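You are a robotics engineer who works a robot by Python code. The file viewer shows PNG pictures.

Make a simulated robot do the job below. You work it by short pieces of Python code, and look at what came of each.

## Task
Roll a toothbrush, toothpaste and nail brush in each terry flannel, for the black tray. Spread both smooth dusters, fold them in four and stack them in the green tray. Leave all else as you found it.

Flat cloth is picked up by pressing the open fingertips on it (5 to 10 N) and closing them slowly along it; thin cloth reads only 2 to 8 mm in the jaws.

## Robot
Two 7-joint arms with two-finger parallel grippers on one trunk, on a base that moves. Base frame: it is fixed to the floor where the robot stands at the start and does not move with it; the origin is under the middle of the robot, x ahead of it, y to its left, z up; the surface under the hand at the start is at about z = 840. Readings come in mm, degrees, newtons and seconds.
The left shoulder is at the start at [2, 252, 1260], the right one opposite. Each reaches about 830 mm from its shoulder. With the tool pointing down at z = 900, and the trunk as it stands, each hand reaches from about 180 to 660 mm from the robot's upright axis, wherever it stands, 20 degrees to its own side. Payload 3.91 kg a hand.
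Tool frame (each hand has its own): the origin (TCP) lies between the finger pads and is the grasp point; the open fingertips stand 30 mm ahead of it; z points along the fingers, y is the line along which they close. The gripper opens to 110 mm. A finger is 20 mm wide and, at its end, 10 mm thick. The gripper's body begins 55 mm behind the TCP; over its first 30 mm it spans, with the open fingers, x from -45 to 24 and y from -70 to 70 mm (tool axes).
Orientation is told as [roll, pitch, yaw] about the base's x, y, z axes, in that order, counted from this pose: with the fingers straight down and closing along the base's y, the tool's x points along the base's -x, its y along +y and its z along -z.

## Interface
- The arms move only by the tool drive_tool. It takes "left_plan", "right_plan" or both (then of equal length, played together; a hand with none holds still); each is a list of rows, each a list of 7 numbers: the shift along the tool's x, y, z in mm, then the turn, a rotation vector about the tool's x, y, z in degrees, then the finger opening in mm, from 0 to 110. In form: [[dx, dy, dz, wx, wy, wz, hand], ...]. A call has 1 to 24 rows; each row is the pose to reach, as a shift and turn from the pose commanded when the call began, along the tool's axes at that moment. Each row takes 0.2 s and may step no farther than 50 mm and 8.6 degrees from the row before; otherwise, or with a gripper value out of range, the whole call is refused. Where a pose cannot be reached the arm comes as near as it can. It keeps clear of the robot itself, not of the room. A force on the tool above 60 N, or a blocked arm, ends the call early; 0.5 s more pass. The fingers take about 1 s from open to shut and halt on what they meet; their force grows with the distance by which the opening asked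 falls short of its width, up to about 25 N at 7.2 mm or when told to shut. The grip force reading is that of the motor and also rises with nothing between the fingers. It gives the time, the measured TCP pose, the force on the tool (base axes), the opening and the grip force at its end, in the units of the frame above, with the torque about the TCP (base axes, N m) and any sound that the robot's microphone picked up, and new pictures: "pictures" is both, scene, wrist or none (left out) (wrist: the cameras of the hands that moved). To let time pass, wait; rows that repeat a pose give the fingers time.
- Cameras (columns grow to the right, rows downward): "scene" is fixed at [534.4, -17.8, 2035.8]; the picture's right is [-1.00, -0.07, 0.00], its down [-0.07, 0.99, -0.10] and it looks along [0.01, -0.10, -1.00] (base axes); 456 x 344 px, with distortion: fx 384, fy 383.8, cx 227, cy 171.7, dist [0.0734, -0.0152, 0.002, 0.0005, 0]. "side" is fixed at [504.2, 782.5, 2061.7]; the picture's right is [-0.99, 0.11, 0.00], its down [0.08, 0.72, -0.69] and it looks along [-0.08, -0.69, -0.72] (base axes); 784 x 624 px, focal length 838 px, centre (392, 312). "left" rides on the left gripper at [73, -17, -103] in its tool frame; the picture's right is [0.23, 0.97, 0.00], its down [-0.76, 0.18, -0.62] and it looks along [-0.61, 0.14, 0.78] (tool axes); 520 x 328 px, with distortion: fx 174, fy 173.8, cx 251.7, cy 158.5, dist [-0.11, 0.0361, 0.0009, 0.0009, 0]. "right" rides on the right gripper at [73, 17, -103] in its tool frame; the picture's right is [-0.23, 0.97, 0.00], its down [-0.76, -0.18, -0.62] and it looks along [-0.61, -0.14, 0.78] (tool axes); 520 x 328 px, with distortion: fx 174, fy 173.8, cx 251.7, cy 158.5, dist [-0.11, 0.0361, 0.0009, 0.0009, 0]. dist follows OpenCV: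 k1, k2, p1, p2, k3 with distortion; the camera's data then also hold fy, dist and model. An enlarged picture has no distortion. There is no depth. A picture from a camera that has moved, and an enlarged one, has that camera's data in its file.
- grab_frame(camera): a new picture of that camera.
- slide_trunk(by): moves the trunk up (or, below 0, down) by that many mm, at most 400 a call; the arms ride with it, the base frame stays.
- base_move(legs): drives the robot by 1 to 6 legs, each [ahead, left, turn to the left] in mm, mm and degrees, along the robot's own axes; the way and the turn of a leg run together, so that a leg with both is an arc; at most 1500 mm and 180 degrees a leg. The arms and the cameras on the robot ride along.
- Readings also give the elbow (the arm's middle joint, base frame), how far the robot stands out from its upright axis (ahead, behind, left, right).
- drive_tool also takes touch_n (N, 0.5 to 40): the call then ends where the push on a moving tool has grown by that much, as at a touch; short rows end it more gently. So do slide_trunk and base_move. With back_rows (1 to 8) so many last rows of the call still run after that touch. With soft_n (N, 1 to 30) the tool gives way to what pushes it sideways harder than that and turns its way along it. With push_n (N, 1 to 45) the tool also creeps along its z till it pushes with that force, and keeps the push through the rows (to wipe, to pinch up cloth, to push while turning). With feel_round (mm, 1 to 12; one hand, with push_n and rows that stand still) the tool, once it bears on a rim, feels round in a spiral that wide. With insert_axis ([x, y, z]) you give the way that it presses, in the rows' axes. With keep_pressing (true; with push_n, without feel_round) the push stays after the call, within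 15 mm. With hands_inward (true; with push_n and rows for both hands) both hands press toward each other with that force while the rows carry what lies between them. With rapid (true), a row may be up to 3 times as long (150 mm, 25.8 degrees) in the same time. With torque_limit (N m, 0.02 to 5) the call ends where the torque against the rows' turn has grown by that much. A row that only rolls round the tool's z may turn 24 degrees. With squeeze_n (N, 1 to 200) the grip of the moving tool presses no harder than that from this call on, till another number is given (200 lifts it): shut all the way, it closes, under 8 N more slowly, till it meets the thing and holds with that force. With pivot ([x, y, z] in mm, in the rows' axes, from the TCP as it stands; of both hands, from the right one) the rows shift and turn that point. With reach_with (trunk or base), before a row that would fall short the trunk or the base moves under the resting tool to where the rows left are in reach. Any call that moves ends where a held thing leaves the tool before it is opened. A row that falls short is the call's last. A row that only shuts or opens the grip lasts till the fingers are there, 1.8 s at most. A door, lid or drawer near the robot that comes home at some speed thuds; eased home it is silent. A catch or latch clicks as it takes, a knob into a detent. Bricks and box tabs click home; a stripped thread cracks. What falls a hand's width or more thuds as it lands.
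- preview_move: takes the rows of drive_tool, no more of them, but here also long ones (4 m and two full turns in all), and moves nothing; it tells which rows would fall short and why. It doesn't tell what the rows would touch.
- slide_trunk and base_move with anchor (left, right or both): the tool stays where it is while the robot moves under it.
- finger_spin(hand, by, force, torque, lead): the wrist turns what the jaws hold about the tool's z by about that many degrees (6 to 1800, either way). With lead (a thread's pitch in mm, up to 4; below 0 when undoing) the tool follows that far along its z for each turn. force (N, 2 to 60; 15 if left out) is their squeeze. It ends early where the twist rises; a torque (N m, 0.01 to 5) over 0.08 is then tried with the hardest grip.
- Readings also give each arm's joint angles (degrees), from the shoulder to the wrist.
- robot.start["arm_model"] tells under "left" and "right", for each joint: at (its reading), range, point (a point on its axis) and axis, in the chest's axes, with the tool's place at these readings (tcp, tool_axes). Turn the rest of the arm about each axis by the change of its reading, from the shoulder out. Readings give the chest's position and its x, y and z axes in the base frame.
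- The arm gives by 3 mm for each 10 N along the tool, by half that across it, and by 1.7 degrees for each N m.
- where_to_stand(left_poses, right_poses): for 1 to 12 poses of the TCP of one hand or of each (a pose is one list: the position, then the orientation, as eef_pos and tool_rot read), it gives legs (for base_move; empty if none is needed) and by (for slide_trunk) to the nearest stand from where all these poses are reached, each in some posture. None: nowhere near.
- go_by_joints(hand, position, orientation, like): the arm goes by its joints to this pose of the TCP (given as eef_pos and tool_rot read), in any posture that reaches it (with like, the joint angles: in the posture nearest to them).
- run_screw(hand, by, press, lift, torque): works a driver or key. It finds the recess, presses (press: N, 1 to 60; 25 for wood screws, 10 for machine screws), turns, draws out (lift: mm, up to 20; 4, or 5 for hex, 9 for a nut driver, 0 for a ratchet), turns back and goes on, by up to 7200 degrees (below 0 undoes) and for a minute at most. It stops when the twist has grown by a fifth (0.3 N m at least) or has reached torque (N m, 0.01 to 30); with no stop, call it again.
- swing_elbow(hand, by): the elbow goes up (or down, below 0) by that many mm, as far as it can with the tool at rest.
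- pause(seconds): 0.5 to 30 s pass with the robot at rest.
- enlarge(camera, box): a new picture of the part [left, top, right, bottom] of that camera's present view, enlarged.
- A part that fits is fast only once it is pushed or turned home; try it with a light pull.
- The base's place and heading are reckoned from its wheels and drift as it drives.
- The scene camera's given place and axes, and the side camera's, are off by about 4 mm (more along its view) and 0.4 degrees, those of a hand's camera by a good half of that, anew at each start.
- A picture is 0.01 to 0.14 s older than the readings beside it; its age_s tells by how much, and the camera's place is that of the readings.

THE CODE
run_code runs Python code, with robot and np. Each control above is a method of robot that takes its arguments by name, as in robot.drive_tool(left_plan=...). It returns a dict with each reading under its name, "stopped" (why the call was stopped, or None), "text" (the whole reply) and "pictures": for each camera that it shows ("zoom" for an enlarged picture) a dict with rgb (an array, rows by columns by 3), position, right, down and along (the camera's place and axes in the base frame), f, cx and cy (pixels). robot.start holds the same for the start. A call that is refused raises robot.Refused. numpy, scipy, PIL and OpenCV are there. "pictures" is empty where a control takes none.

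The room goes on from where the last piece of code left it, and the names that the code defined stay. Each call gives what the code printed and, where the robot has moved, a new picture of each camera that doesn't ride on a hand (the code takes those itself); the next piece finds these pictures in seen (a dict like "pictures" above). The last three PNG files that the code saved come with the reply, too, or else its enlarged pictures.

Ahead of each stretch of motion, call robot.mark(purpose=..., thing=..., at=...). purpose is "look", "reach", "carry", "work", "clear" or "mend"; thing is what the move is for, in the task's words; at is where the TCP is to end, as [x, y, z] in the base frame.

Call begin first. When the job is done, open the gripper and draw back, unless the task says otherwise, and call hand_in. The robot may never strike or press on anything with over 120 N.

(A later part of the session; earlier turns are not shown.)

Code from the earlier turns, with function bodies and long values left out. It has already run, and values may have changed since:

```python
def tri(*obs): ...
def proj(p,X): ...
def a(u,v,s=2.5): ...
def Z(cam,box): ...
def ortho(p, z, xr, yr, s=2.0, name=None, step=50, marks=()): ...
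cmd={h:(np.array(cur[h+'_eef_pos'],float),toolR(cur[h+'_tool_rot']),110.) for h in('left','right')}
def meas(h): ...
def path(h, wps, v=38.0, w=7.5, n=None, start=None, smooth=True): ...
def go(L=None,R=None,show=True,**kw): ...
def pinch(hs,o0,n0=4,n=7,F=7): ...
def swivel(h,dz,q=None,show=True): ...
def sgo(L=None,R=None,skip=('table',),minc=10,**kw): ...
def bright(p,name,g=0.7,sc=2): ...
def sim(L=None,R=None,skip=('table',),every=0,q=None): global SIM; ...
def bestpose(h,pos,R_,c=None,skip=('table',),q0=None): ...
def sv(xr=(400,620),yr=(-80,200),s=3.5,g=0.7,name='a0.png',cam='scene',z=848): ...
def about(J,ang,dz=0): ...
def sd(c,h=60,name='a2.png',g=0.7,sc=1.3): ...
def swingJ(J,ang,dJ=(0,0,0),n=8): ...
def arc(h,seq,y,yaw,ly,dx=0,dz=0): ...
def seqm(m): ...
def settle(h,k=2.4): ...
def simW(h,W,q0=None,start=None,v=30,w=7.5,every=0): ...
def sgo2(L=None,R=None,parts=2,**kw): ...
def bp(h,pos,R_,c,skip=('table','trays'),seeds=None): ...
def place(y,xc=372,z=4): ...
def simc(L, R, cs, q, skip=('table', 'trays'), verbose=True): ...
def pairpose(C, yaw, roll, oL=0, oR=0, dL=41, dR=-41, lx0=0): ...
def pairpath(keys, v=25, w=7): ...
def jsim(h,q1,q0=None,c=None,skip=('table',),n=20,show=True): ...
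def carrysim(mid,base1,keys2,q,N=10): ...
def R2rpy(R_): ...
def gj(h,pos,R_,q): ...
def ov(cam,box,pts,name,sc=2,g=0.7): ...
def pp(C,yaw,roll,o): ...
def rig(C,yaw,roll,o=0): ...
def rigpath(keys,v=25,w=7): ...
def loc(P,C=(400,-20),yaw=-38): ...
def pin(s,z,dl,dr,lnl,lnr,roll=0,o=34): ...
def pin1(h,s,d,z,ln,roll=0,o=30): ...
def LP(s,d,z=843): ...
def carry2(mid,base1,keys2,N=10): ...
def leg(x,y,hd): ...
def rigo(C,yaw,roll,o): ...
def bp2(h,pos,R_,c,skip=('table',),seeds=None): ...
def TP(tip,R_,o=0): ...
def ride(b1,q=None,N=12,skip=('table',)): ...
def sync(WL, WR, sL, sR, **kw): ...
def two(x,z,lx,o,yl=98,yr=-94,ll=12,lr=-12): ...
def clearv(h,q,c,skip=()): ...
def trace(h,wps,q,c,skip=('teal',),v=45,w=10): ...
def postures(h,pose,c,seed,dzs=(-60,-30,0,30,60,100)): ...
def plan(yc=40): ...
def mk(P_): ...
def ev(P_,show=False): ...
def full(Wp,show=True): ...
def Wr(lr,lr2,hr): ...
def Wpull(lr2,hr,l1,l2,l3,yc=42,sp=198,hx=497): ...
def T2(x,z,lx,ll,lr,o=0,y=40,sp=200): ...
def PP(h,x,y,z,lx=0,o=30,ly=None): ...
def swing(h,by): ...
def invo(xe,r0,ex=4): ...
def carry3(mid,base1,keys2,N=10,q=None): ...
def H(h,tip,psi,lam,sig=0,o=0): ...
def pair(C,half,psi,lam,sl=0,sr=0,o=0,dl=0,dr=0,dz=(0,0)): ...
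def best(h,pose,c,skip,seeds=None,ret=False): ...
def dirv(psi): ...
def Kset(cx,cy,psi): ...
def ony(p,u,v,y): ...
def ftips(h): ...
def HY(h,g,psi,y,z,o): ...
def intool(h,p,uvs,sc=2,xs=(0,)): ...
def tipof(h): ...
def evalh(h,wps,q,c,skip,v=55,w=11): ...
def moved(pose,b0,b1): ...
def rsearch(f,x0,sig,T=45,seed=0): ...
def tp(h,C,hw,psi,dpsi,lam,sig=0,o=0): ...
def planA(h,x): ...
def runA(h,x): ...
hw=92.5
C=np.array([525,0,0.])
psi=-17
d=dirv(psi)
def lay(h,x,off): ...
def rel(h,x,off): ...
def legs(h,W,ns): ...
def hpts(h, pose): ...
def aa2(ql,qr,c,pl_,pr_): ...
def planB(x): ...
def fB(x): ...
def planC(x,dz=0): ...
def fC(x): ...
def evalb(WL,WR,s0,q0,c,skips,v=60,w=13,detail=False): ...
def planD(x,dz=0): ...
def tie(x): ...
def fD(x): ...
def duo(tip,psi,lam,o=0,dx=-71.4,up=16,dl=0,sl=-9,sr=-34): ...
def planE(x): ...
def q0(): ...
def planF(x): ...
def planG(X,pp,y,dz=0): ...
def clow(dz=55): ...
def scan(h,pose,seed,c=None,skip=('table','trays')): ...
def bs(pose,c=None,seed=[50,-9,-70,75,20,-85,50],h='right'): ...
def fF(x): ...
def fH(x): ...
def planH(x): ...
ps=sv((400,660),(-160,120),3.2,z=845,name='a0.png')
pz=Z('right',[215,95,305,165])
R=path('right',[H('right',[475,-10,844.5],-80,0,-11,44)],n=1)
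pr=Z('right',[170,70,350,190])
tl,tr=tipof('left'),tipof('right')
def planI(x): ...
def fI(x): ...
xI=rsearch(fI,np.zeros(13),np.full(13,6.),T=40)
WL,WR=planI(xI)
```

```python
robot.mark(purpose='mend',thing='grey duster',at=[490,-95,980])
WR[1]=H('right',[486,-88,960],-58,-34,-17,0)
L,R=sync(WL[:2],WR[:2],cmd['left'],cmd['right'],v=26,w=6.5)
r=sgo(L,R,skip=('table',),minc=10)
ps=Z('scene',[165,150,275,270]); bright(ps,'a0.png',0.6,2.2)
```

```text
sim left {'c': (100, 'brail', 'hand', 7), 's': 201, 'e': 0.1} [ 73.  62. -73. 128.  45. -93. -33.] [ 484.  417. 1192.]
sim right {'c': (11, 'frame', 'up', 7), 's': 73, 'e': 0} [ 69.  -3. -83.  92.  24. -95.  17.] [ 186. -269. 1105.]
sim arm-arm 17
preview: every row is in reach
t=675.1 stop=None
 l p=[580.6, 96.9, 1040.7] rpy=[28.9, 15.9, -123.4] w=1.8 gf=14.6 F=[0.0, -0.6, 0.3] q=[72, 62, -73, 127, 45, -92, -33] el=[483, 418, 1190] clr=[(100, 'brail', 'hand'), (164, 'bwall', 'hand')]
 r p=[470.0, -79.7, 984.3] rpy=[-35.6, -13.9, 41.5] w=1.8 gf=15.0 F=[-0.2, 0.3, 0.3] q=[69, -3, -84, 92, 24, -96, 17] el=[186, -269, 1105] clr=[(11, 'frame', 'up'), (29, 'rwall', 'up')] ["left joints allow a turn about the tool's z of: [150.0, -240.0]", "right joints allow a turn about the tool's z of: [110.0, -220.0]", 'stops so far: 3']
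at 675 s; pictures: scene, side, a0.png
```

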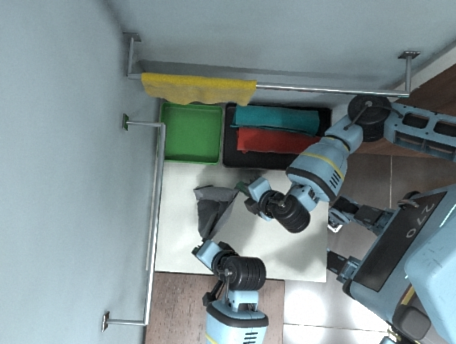

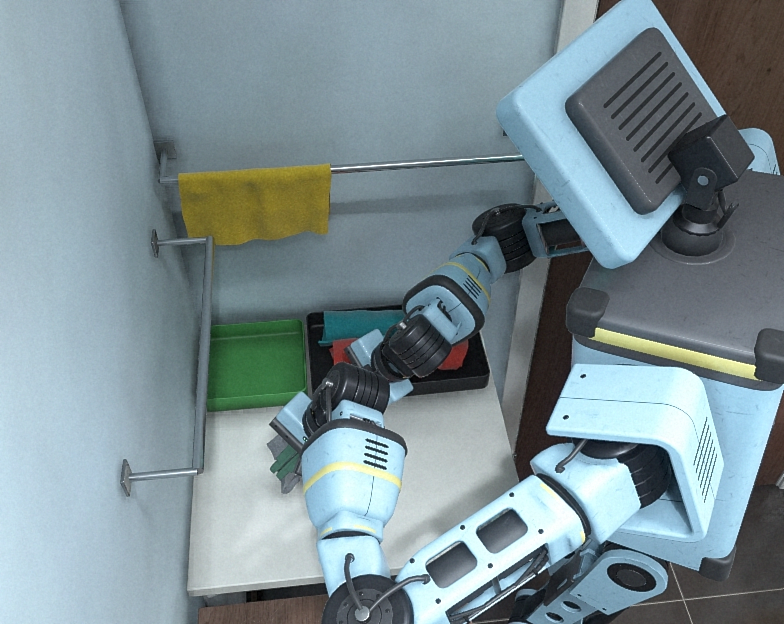

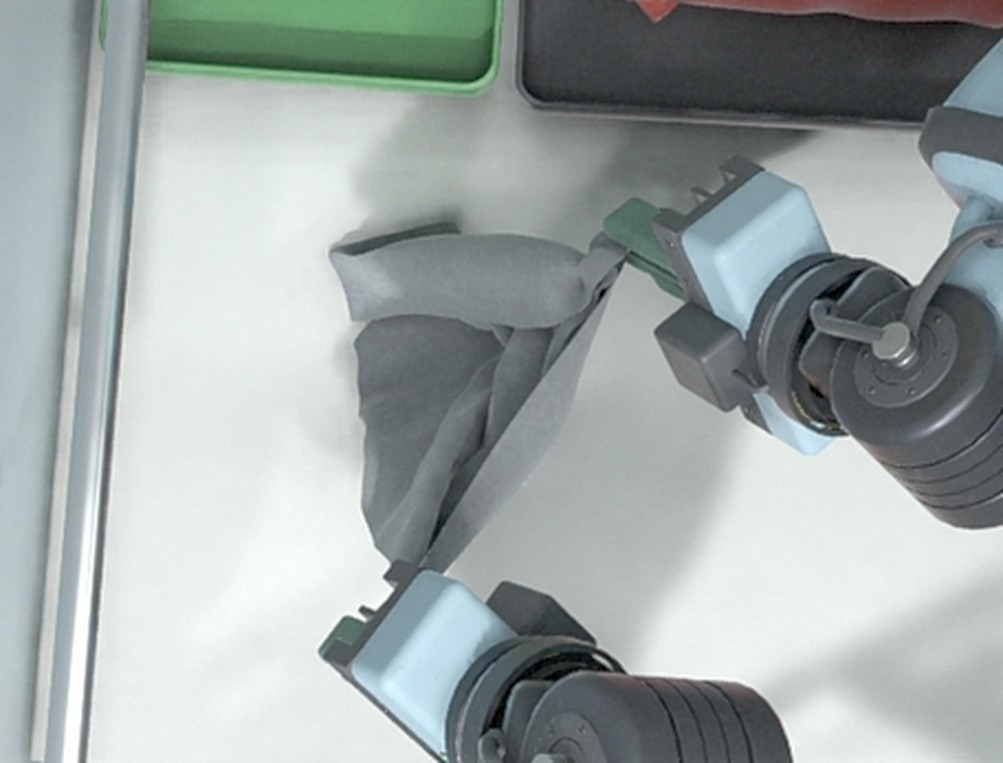

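```python
print(C,psi,hw,d)
def planJ(x):
    C_=np.array([528+x[0],4+x[1],0]); p_=-14+x[2]; d_=dirv(p_); u_=dirv(p_+90)
    K=[(60,1115),(128,1088),(10,970),(-85,880),(-112,854)]
    oL=[(-38+x[3],-38+x[4],-14+x[5]),(-25+x[6],-55+x[7],-10+x[8]),(-10+x[9],-43+x[10],-12+x[11]),(5+x[12],-29,-22+x[13]),(8+x[12],-24,-22+x[13])]
    oR=[(-42+x[14],-60+x[15],-10+x[16]),(-30+x[17],-65+x[18],-5+x[19]),(-35+x[20],-44+x[21],-8+x[22]),(-42+x[23],-26,-14+x[24]),(-45+x[23],-22,-14+x[24])]
    WL=[H('left',C_+d_*k[0]+u_*112+[0,0,k[1]],*o,0) for k,o in zip(K,oL)]
    WR=[H('right',C_+d_*(k[0]+(0 if i<2 else 8))-u_*103+[-3,0,k[1]-(10 if i<2 else 2)],*o,0) for i,(k,o) in enumerate(zip(K,oR))]
    return WL,WR
sJ=np.array([8,4,3]+[8]*22,float)
def fJ(x):
    if abs(x[0])>20 or abs(x[1])>10 or abs(x[2])>8: return -1e9
    m,_=evalb(*planJ(x),cmd,q0(),None,('table',),v=80,w=18); m[0,1]+=12; return np.minimum(m,36).min()*2+np.minimum(m,36).mean()*3-0.3*np.sum((x/sJ)**2)
xJ=rsearch(fJ,np.zeros(25),sJ*.8,T=100); print(xJ.round(0))
WL,WR=planJ(xJ); m,q=evalb(WL,WR,cmd,q0(),None,('table',),detail=True)
```

```text
[525.   0.   0.] -17 92.5 [ 0.95630476 -0.2923717   0.        ]
evals 516 score 117.4
[  1.   9.  -1.   2.   2.   1. -22.  -7.   6.   2.  -7.   5.  -3.  20.
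  -8.   2.   1. -12.   4.  -6. -10.   6.   1. -23.   3.]
0 (54, 'err') (14, 'rrail up') 61 [80, 67, -64, 130, 54, -93, -33] [86, -12, -86, 82, 19, -101, 6] [233, -234, 1199]
1 (44, 'brail hand') (15, 'rrail up') 89 [63, 80, -66, 123, 30, -38, -33] [85, -12, -89, 70, 16, -80, 1] [231, -236, 1192]
2 (32, 'jl') (24, 'rrail_s up') 34 [107, 48, -135, 135, 26, -93, 39] [74, -7, -86, 83, 28, -93, 6] [207, -252, 1133]
3 (31, 'jl') (34, 'frame up') 28 [96, 50, -133, 136, 35, -84, 48] [60, -4, -86, 90, 25, -99, 27] [165, -247, 1061]
4 (36, 'jl') (36, 'frame up') 38 [92, 49, -133, 135, 36, -81, 51] [56, -2, -86, 92, 24, -99, 31] [148, -249, 1042]
at 675 s; pictures: none, as the robot has not moved
```

```python
def planJ(x):
    C_=np.array([528+x[0],4+x[1],0]); p_=-14+x[2]; d_=dirv(p_); u_=dirv(p_+90)
    K=[(60,1115),(128,1088),(10,970),(-85,880),(-112,854)]
    oL=[(-38+x[3],-38+x[4],-14+x[5]),(-32+x[6],-55+x[7],-10+x[8]),(-25+x[9],-43+x[10],-12+x[11]),(-18+x[12],-29,-18+x[13]),(-16+x[12],-24,-18+x[13])]
    oR=[(-42+x[14],-60+x[15],-10+x[16]),(-30+x[17],-65+x[18],-5+x[19]),(-35+x[20],-44+x[21],-8+x[22]),(-42+x[23],-26,-14+x[24]),(-45+x[23],-22,-14+x[24])]
    WL=[H('left',C_+d_*k[0]+u_*112+[0,0,k[1]],*o,0) for k,o in zip(K,oL)]
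    WR=[H('right',C_+d_*(k[0]+(0 if i<2 else 8))-u_*103+[-3,0,k[1]-(10 if i<2 else 2)],*o,0) for i,(k,o) in enumerate(zip(K,oR))]
    return WL,WR
for dz in(-60,-85):
    qs=q0(); qs['right']=swivel('right',dz)
    m,q=evalb(*planJ(np.zeros(25)),cmd,qs,None,('table',),detail=True)
```

```text
swivel -60 [  54.   -6.  -69.   92.    7. -100.    1.] [ 158. -229. 1044.] [(51, 'frame', 'up'), (69, 'rwall', 'up'), (119, 'trays', 'up')] 84
0 (50, 'jl') (40, 'j2') 83 [79, 67, -65, 131, 51, -92, -32] [72, -8, -73, 89, 2, -96, -12] [208, -245, 1129]
1 (45, 'brail hand') (38, 'j2') 96 [70, 68, -68, 125, 27, -74, -22] [73, -9, -76, 75, 1, -76, -15] [210, -244, 1134]
2 (31, 'jl') (26, 'frame up') 75 [58, 63, -76, 136, 19, -93, -6] [61, -2, -75, 91, 10, -89, -12] [167, -259, 1069]
3 (31, 'jl') (17, 'frame up') 60 [78, 49, -113, 133, 33, -100, 23] [48, 5, -74, 100, 16, -90, -6] [105, -268, 1012]
4 (49, 'jl') (21, 'frame up') 57 [74, 47, -113, 131, 36, -99, 26] [44, 6, -74, 101, 16, -90, -3] [87, -264, 997]
swivel -85 [  47.  -10.  -62.   92.   -2. -100.   -8.] [ 143. -198. 1019.] [(82, 'frame', 'up'), (100, 'rwall', 'up'), (101, 'trays', 'up')] 59
0 (50, 'jl') (23, 'j2') 83 [79, 67, -65, 131, 51, -92, -32] [65, -11, -66, 89, -6, -96, -20] [198, -222, 1097]
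1 (45, 'brail hand') (25, 'j2') 96 [70, 68, -68, 125, 27, -74, -22] [67, -11, -68, 75, -6, -76, -22] [202, -227, 1106]
2 (31, 'jl') (38, 'j2') 75 [58, 63, -76, 136, 19, -93, -6] [53, -5, -67, 91, 2, -90, -21] [152, -234, 1040]
3 (31, 'jl') (50, 'frame up') 60 [78, 49, -113, 133, 33, -100, 23] [39, 1, -65, 100, 9, -92, -15] [85, -235, 985]
4 (49, 'jl') (54, 'err') 57 [74, 47, -113, 131, 36, -99, 26] [36, 3, -65, 101, 9, -92, -12] [65, -230, 972]
at 675 s; pictures: none, as the robot has not moved
```

```python
robot.mark(purpose='mend',thing='grey duster',at=[540,-105,1120])
swing('right',-70)
WL,WR=planJ(np.zeros(25))
m,q=evalb(WL,WR,cmd,q0(),None,('table',),detail=True)
L,R=sync(WL[:1],WR[:1],cmd['left'],cmd['right'],v=24,w=6)
r=sgo(L,R,skip=('table',),minc=10)
ps=Z('scene',[165,150,275,270]); bright(ps,'a0.png',0.6,2.2)
pr=robot.grab_frame(camera='right')['pictures']['right']; bright(pr,'a1.png',0.6,2)
pl=robot.grab_frame(camera='left')['pictures']['left']; bright(pl,'a2.png',0.6,2)
```

```text
t=676.4 stop=None
 l p=[580.7, 96.9, 1041.7] rpy=[29.0, 15.9, -123.4] w=1.8 gf=14.8 F=[0.1, -0.4, 0.4] q=[72, 62, -72, 127, 45, -92, -33] el=[483, 418, 1190] clr=[(100, 'brail', 'hand'), (164, 'bwall', 'hand')]
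 r p=[470.6, -79.7, 984.9] rpy=[-35.7, -14.0, 41.8] w=1.8 gf=15.1 F=[-0.8, 0.6, 0.0] q=[53, -7, -67, 92, 5, -100, -1] el=[155, -223, 1038] clr=[(57, 'frame', 'up'), (75, 'rwall', 'up')] ['stops so far: 3']
tool moved [ 0.5 -0.7  1.1]
0 (49, 'jl') (36, 'j2') 83 [79, 67, -65, 131, 51, -92, -32] [70, -9, -71, 89, 0, -97, -14] [206, -241, 1121]
1 (45, 'brail hand') (35, 'j2') 96 [70, 68, -68, 125, 27, -74, -22] [72, -9, -74, 75, -1, -76, -17] [209, -241, 1128]
2 (31, 'jl') (31, 'frame up') 75 [58, 63, -76, 136, 19, -93, -6] [59, -3, -74, 91, 8, -90, -14] [164, -254, 1062]
3 (31, 'jl') (24, 'frame up') 60 [78, 49, -113, 133, 33, -100, 23] [46, 4, -72, 100, 15, -90, -8] [101, -261, 1005]
4 (49, 'jl') (28, 'frame up') 57 [75, 47, -113, 131, 36, -99, 26] [42, 5, -72, 101, 14, -91, -5] [82, -257, 991]
sim left {'c': (65, 'brail', 'hand', 6), 's': 177, 'e': 0.2} [ 79.  67. -65. 131.  51. -92. -32.] [ 478.  440. 1223.]
sim right {'c': (42, 'frame', 'up', 6), 's': 84, 'e': 0} [ 70.  -9. -71.  89.   0. -97. -14.] [ 206. -241. 1121.]
sim arm-arm 45
preview: every row is in reach
t=678.4 stop=None
 l p=[596.2, 103.9, 1134.0] rpy=[38.6, 10.7, -119.2] w=1.8 gf=15.2 F=[0.2, -0.5, 0.0] q=[79, 67, -66, 131, 51, -91, -32] el=[477, 441, 1224] clr=[(63, 'brail', 'hand'), (155, 'bwall', 'hand')]
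 r p=[535.5, -97.3, 1119.8] rpy=[-60.1, -5.1, 56.5] w=1.8 gf=14.9 F=[-0.6, 1.1, 0.0] q=[70, -9, -71, 89, 0, -97, -14] el=[205, -239, 1119] clr=[(43, 'frame', 'up'), (59, 'rwall', 'up')] ["left joints allow a turn about the tool's z of: [140.0, -230.0]", "right joints allow a turn about the tool's z of: [50.0, -200.0]", 'stops so far: 3']
at 679 s; pictures: scene, side, a0.png, a1.png, a2.png
```

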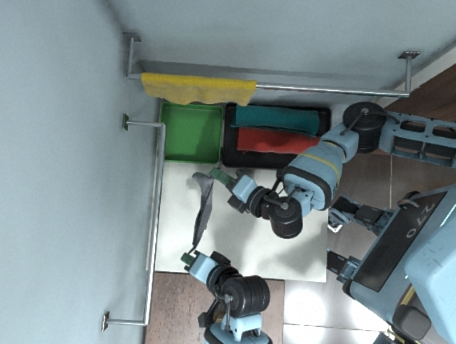

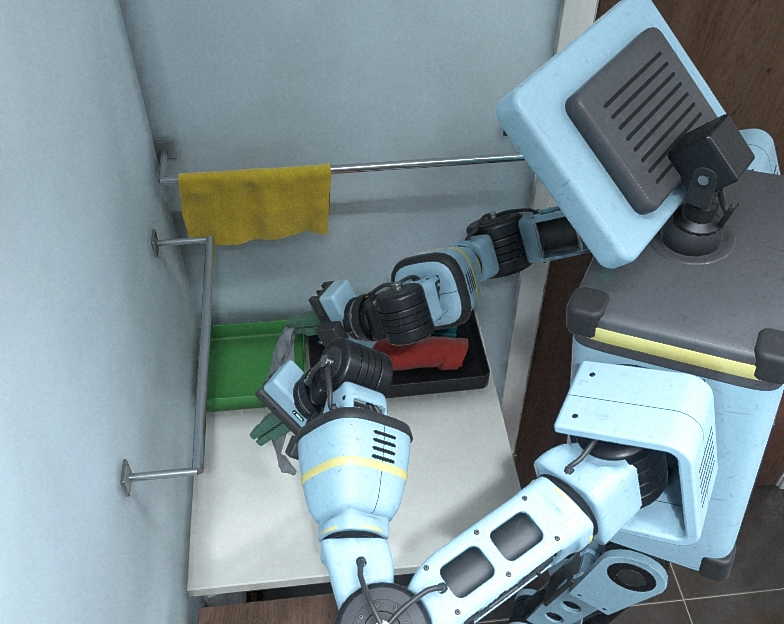

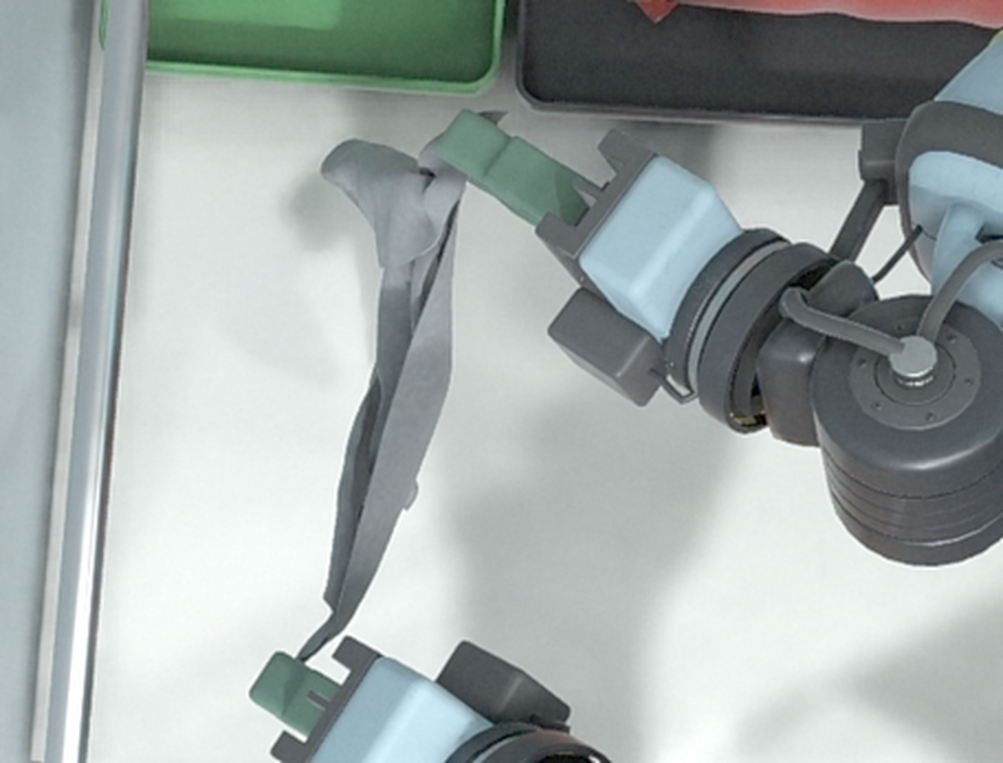

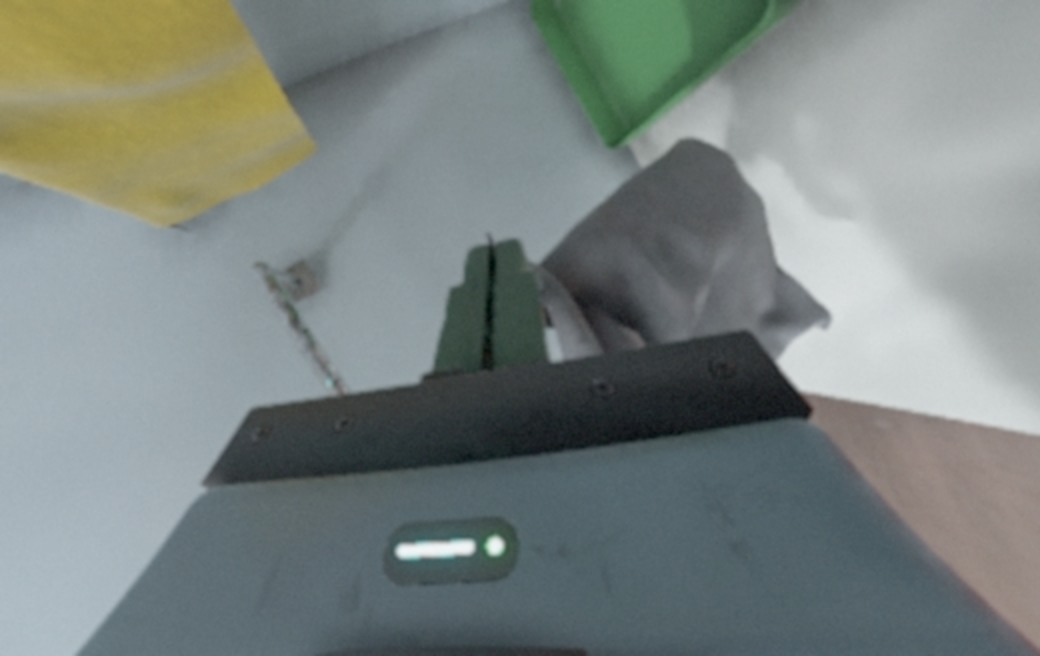

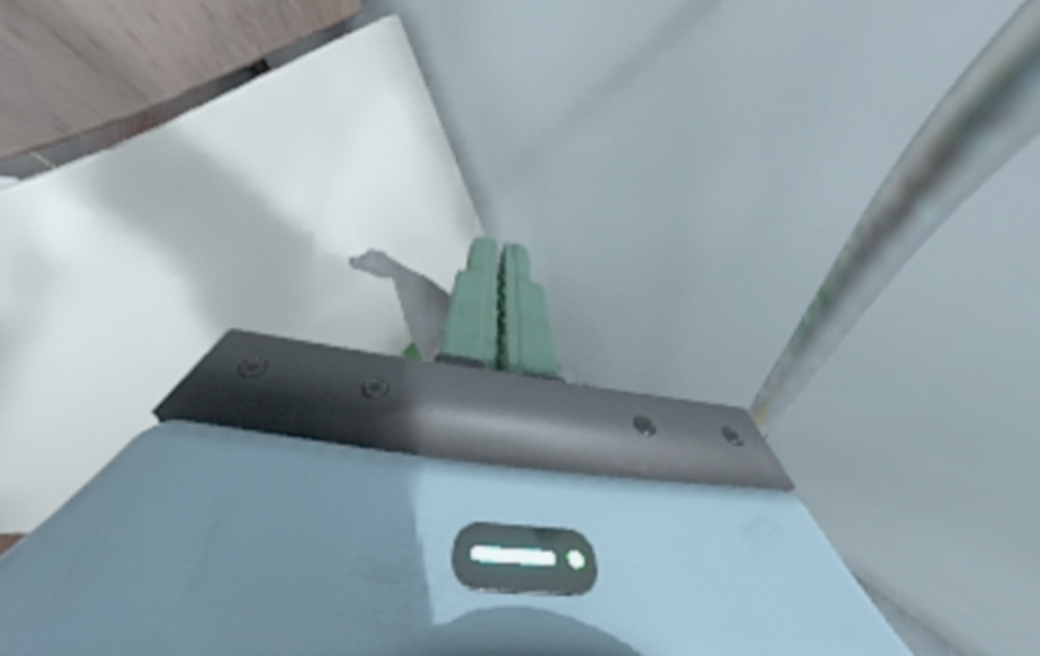

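```python
ps=Z('scene',[180,165,235,215]); bright(ps,'a0.png',0.6,2.2)
pr=Z('right',[240,60,430,200]); bright(pr,'a1.png',0.5,2)
p4=Z('side',[240,315,330,485]); bright(p4,'a2.png',0.7,1.5)
pl=Z('left',[165,105,245,185])
```

```text
at 679 s; pictures: a0.png, a1.png, a2.png
```

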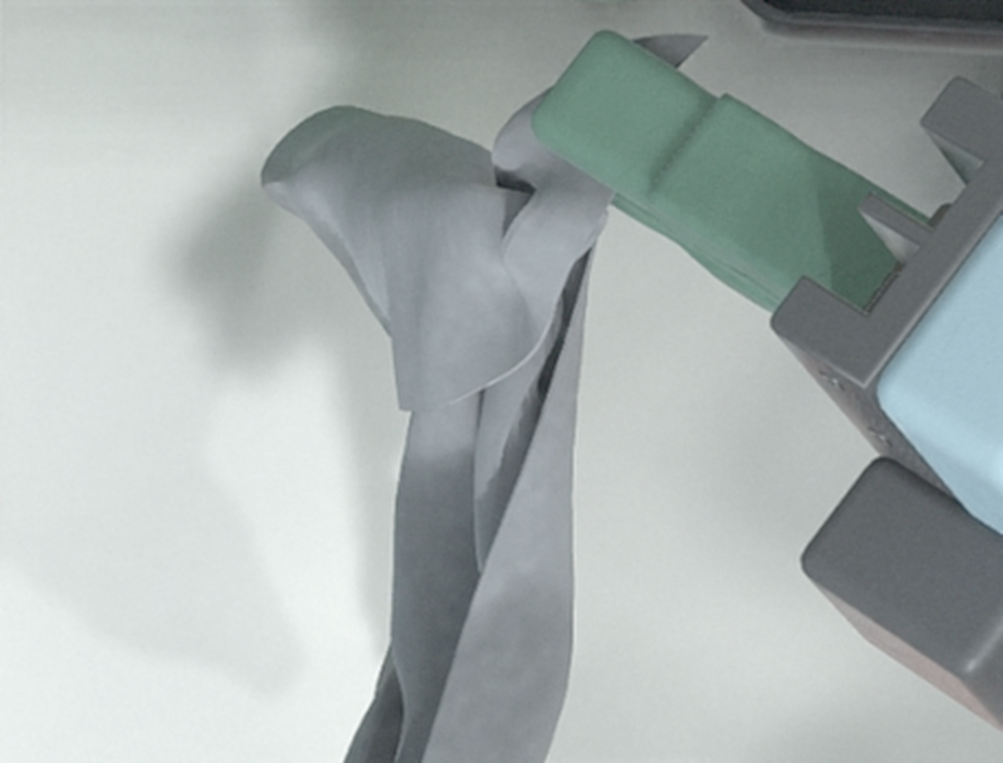

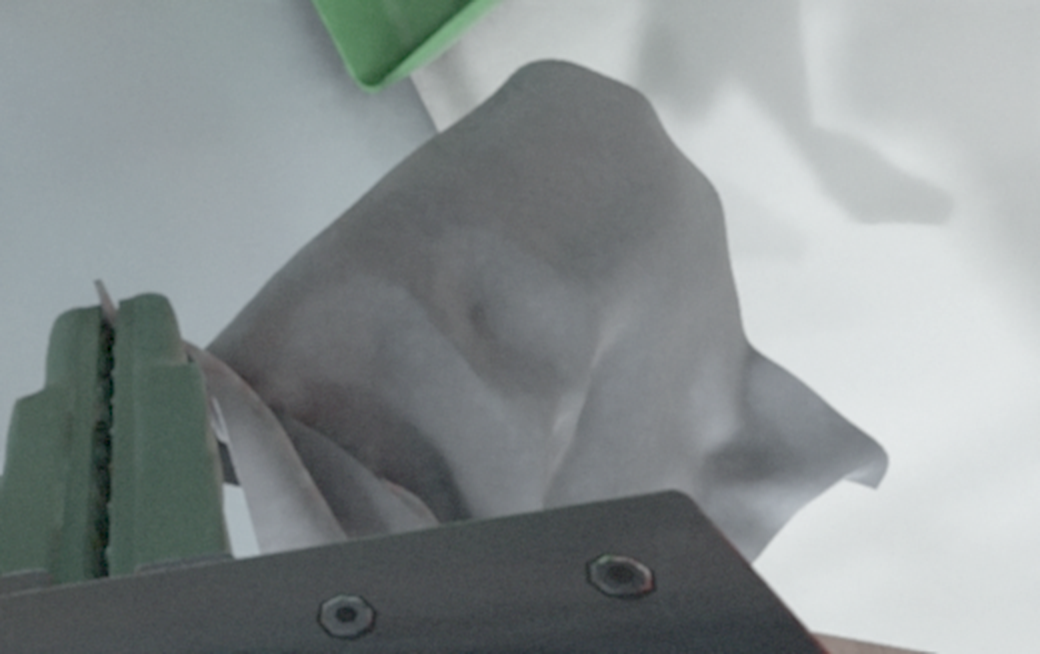

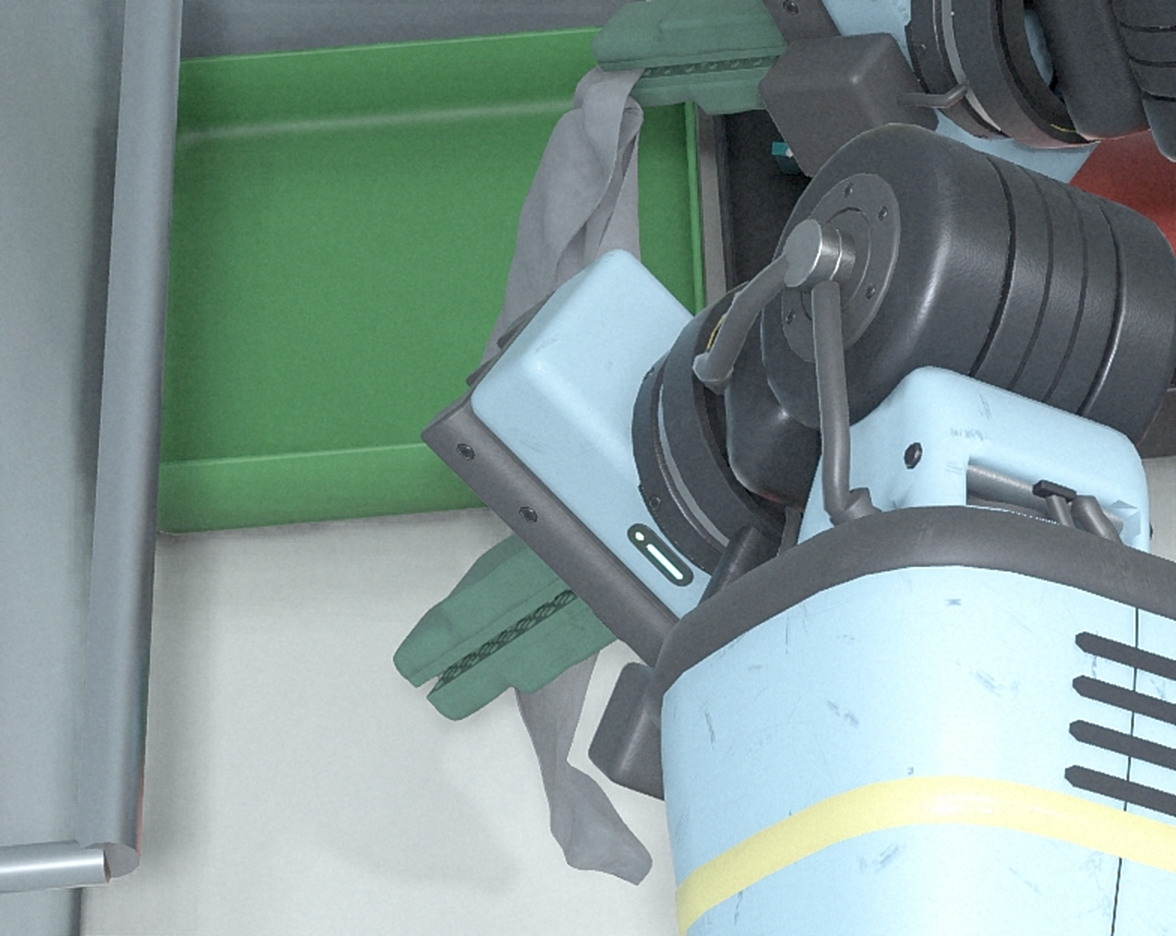

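```python
bright(pl,'a0.png',0.55,2)
B_=tri((p4,*a(640,883,1.5)),(pr,*a(878,488,2))); print('B',B_,np.linalg.norm(B_[0]-tipof('left')),np.linalg.norm(B_[0]-tipof('right')))
print('lobe',tri((ps,*a(300,120,2.2)),(pr,*a(560,62,2))),tri((ps,*a(345,105,2.2)),(pr,*a(560,62,2))))
print('edge pt',tri((ps,*a(400,408,2.2)),(p4,*a(467,380,1.5))),tri((ps,*a(400,408,2.2)),(p4,*a(490,345,1.5))))
print(tipof('left'),tipof('right'))
ps3=Z('scene',[180,205,235,260]); bright(ps3,'a1.png',0.6,2.2)
p5=Z('side',[262,322,305,368]); bright(p5,'a2.png',0.7,1.3)
```

```text
B (array([578.5,  43.3, 918.3]), [0.1, 0.1]) 207.1526339148002 242.70512242049054
lobe (array([ 624.9, -120.1,  899. ]), [1.7, 1.7]) (array([ 615.5, -121. ,  910.4]), [3.2, 3.2])
edge pt (array([ 604.6,  -61.3, 1024.6]), [11.0, 11.0]) (array([ 600. ,  -60.9, 1039.7]), [7.3, 7.3])
[ 613.31299588   98.15780761 1115.        ] [ 558.29978833 -110.45577354 1105.        ]
at 679 s; pictures: a0.png, a1.png, a2.png
```

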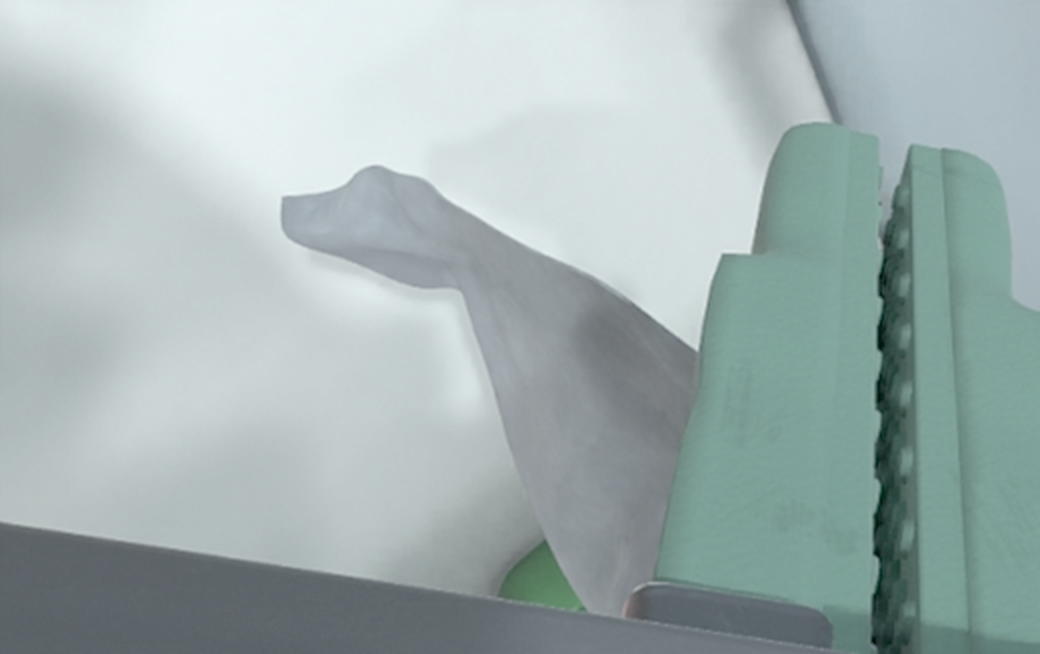

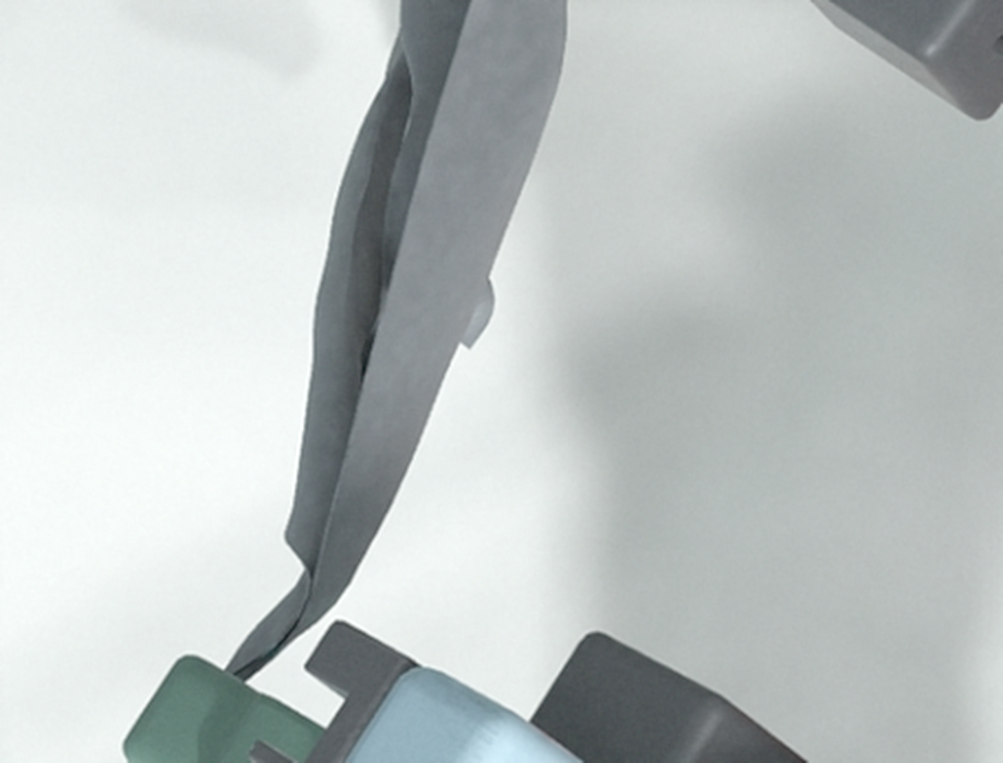

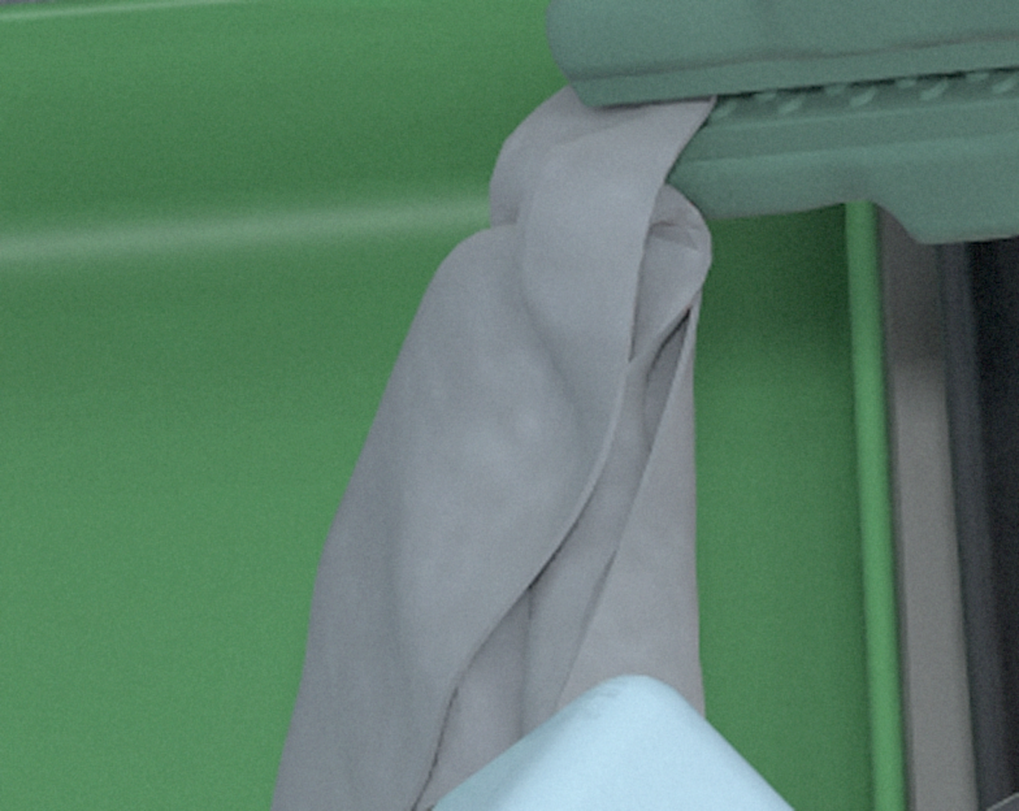

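```python
tl,tr=tipof('left'),tipof('right'); e=(tr-tl)/np.linalg.norm(tr-tl); print(np.linalg.norm(tr-tl))
robot.mark(purpose='mend',thing='grey duster',at=[float(v) for v in (cmd['right'][0]+e*12).round()])
R=path('right',[(cmd['right'][0]+e*14,cmd['right'][1],0)],n=6)
r=go(None,R,touch_n=3)
print(np.linalg.norm(meas('right')[0]+meas('right')[1]@[0,0,30]-tl))
ps=Z('scene',[165,150,275,270]); bright(ps,'a0.png',0.6,2.2)
pr=Z('right',[240,60,430,200]); bright(pr,'a1.png',0.5,2)
p5=Z('side',[262,317,305,363]); bright(p5,'a2.png',0.7,1.3)
```

```text
215.97703406918887
t=680.7 stop=None
 l p=[596.1, 103.5, 1133.7] rpy=[38.7, 10.6, -119.2] w=1.8 gf=15.2 F=[-0.2, -2.3, -0.3] q=[79, 67, -66, 131, 51, -91, -32] el=[477, 441, 1224] clr=[(63, 'brail', 'hand'), (155, 'bwall', 'hand')]
 r p=[531.9, -110.5, 1118.8] rpy=[-60.3, -4.9, 56.7] w=1.8 gf=14.8 F=[-0.3, 2.6, 0.2] q=[69, -7, -70, 91, 0, -96, -15] el=[200, -250, 1116] clr=[(30, 'frame', 'up'), (47, 'rwall', 'up')] ["right joints allow a turn about the tool's z of: [60.0, -210.0]", 'stops so far: 3']
229.86046752291344
at 681 s; pictures: scene, side, a0.png, a1.png, a2.png
```

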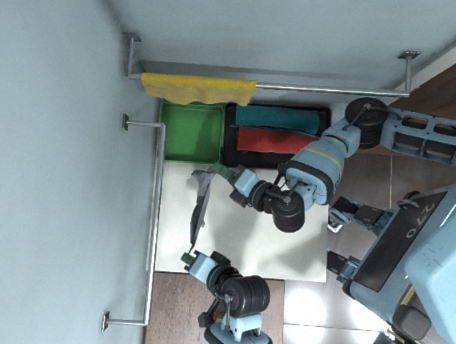

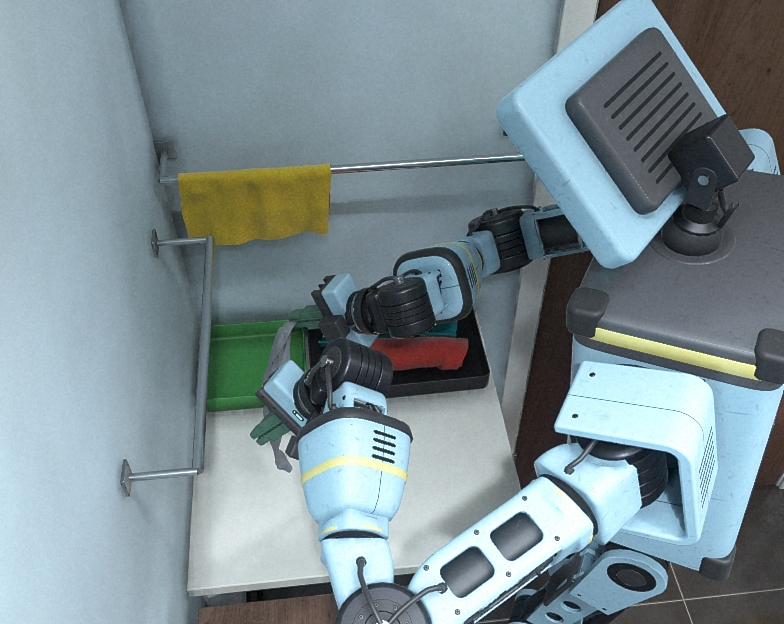

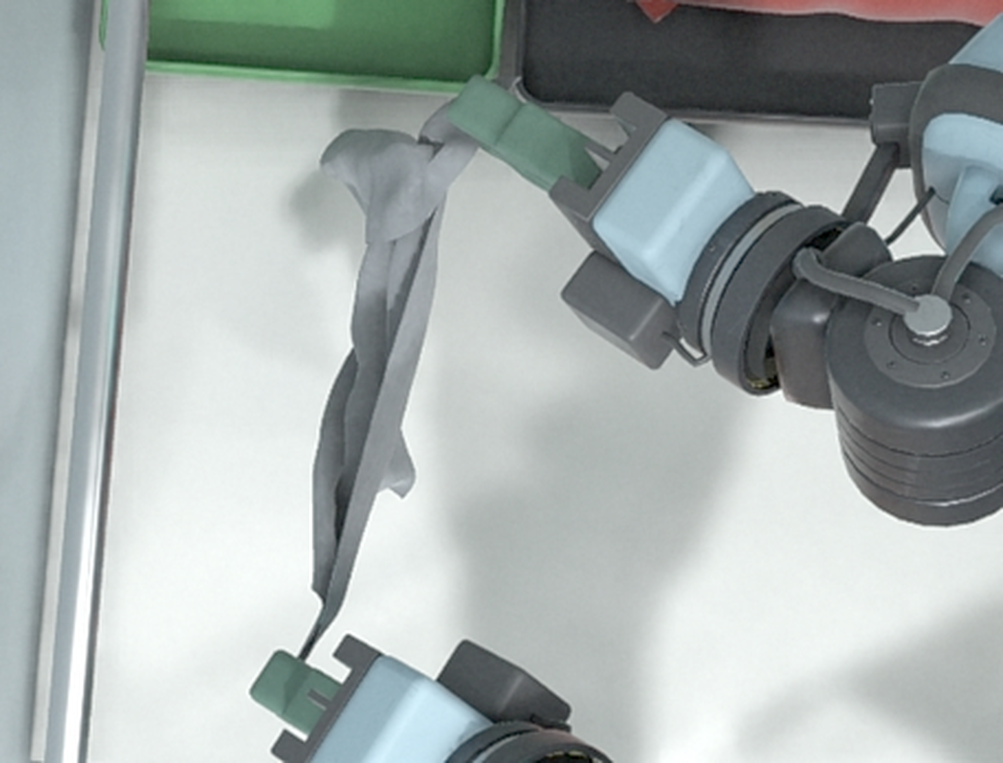

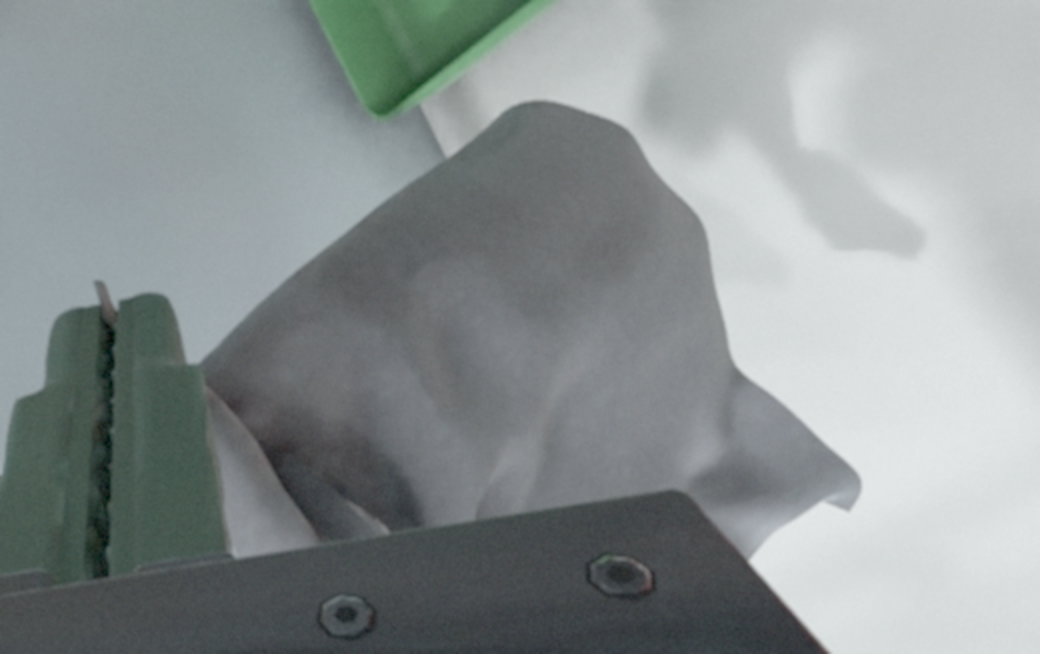

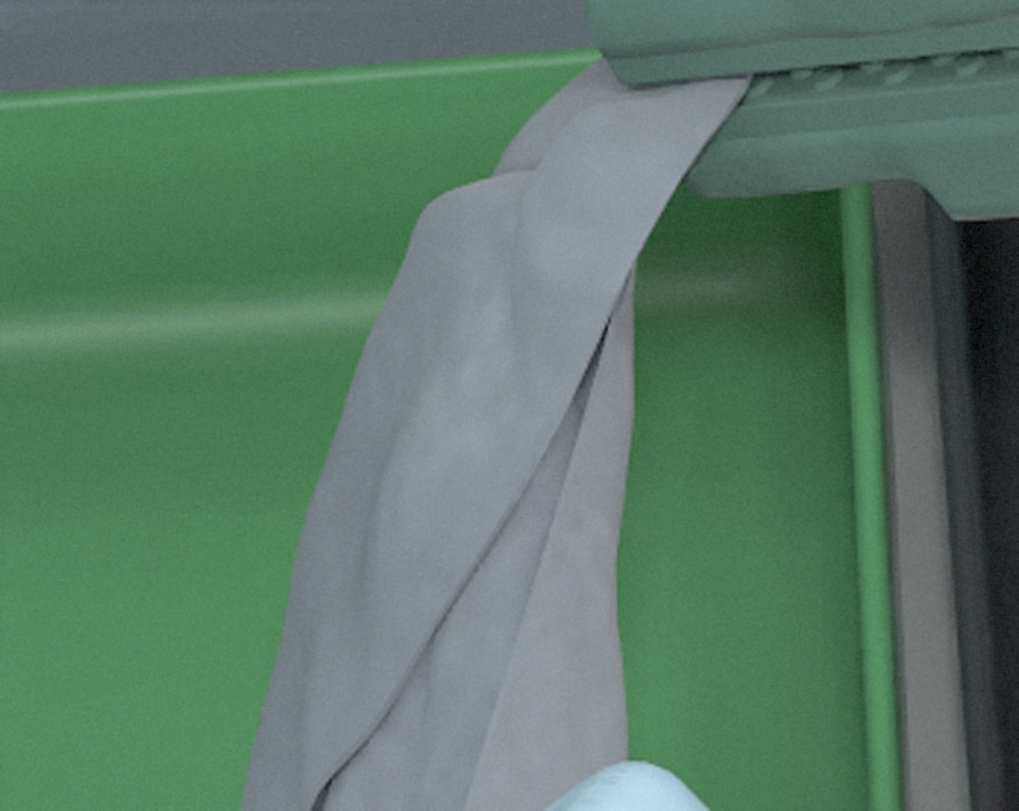

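```python
ps3=Z('scene',[180,232,215,267]); bright(ps3,'a0.png',0.55,2.2)
ps4=Z('scene',[192,160,227,195]); bright(ps4,'a1.png',0.6,2.2)
pl=Z('left',[215,100,300,185]); bright(pl,'a2.png',0.5,2)
print(cmd['left'][1].round(2),cmd['right'][1].round(2))
```

```text
[[ 0.48  0.62  0.62]
 [ 0.86 -0.49 -0.18]
 [ 0.19  0.62 -0.76]] [[-0.55 -0.37  0.75]
 [-0.83  0.33 -0.44]
 [-0.09 -0.87 -0.49]]
at 681 s; pictures: a0.png, a1.png, a2.png
```

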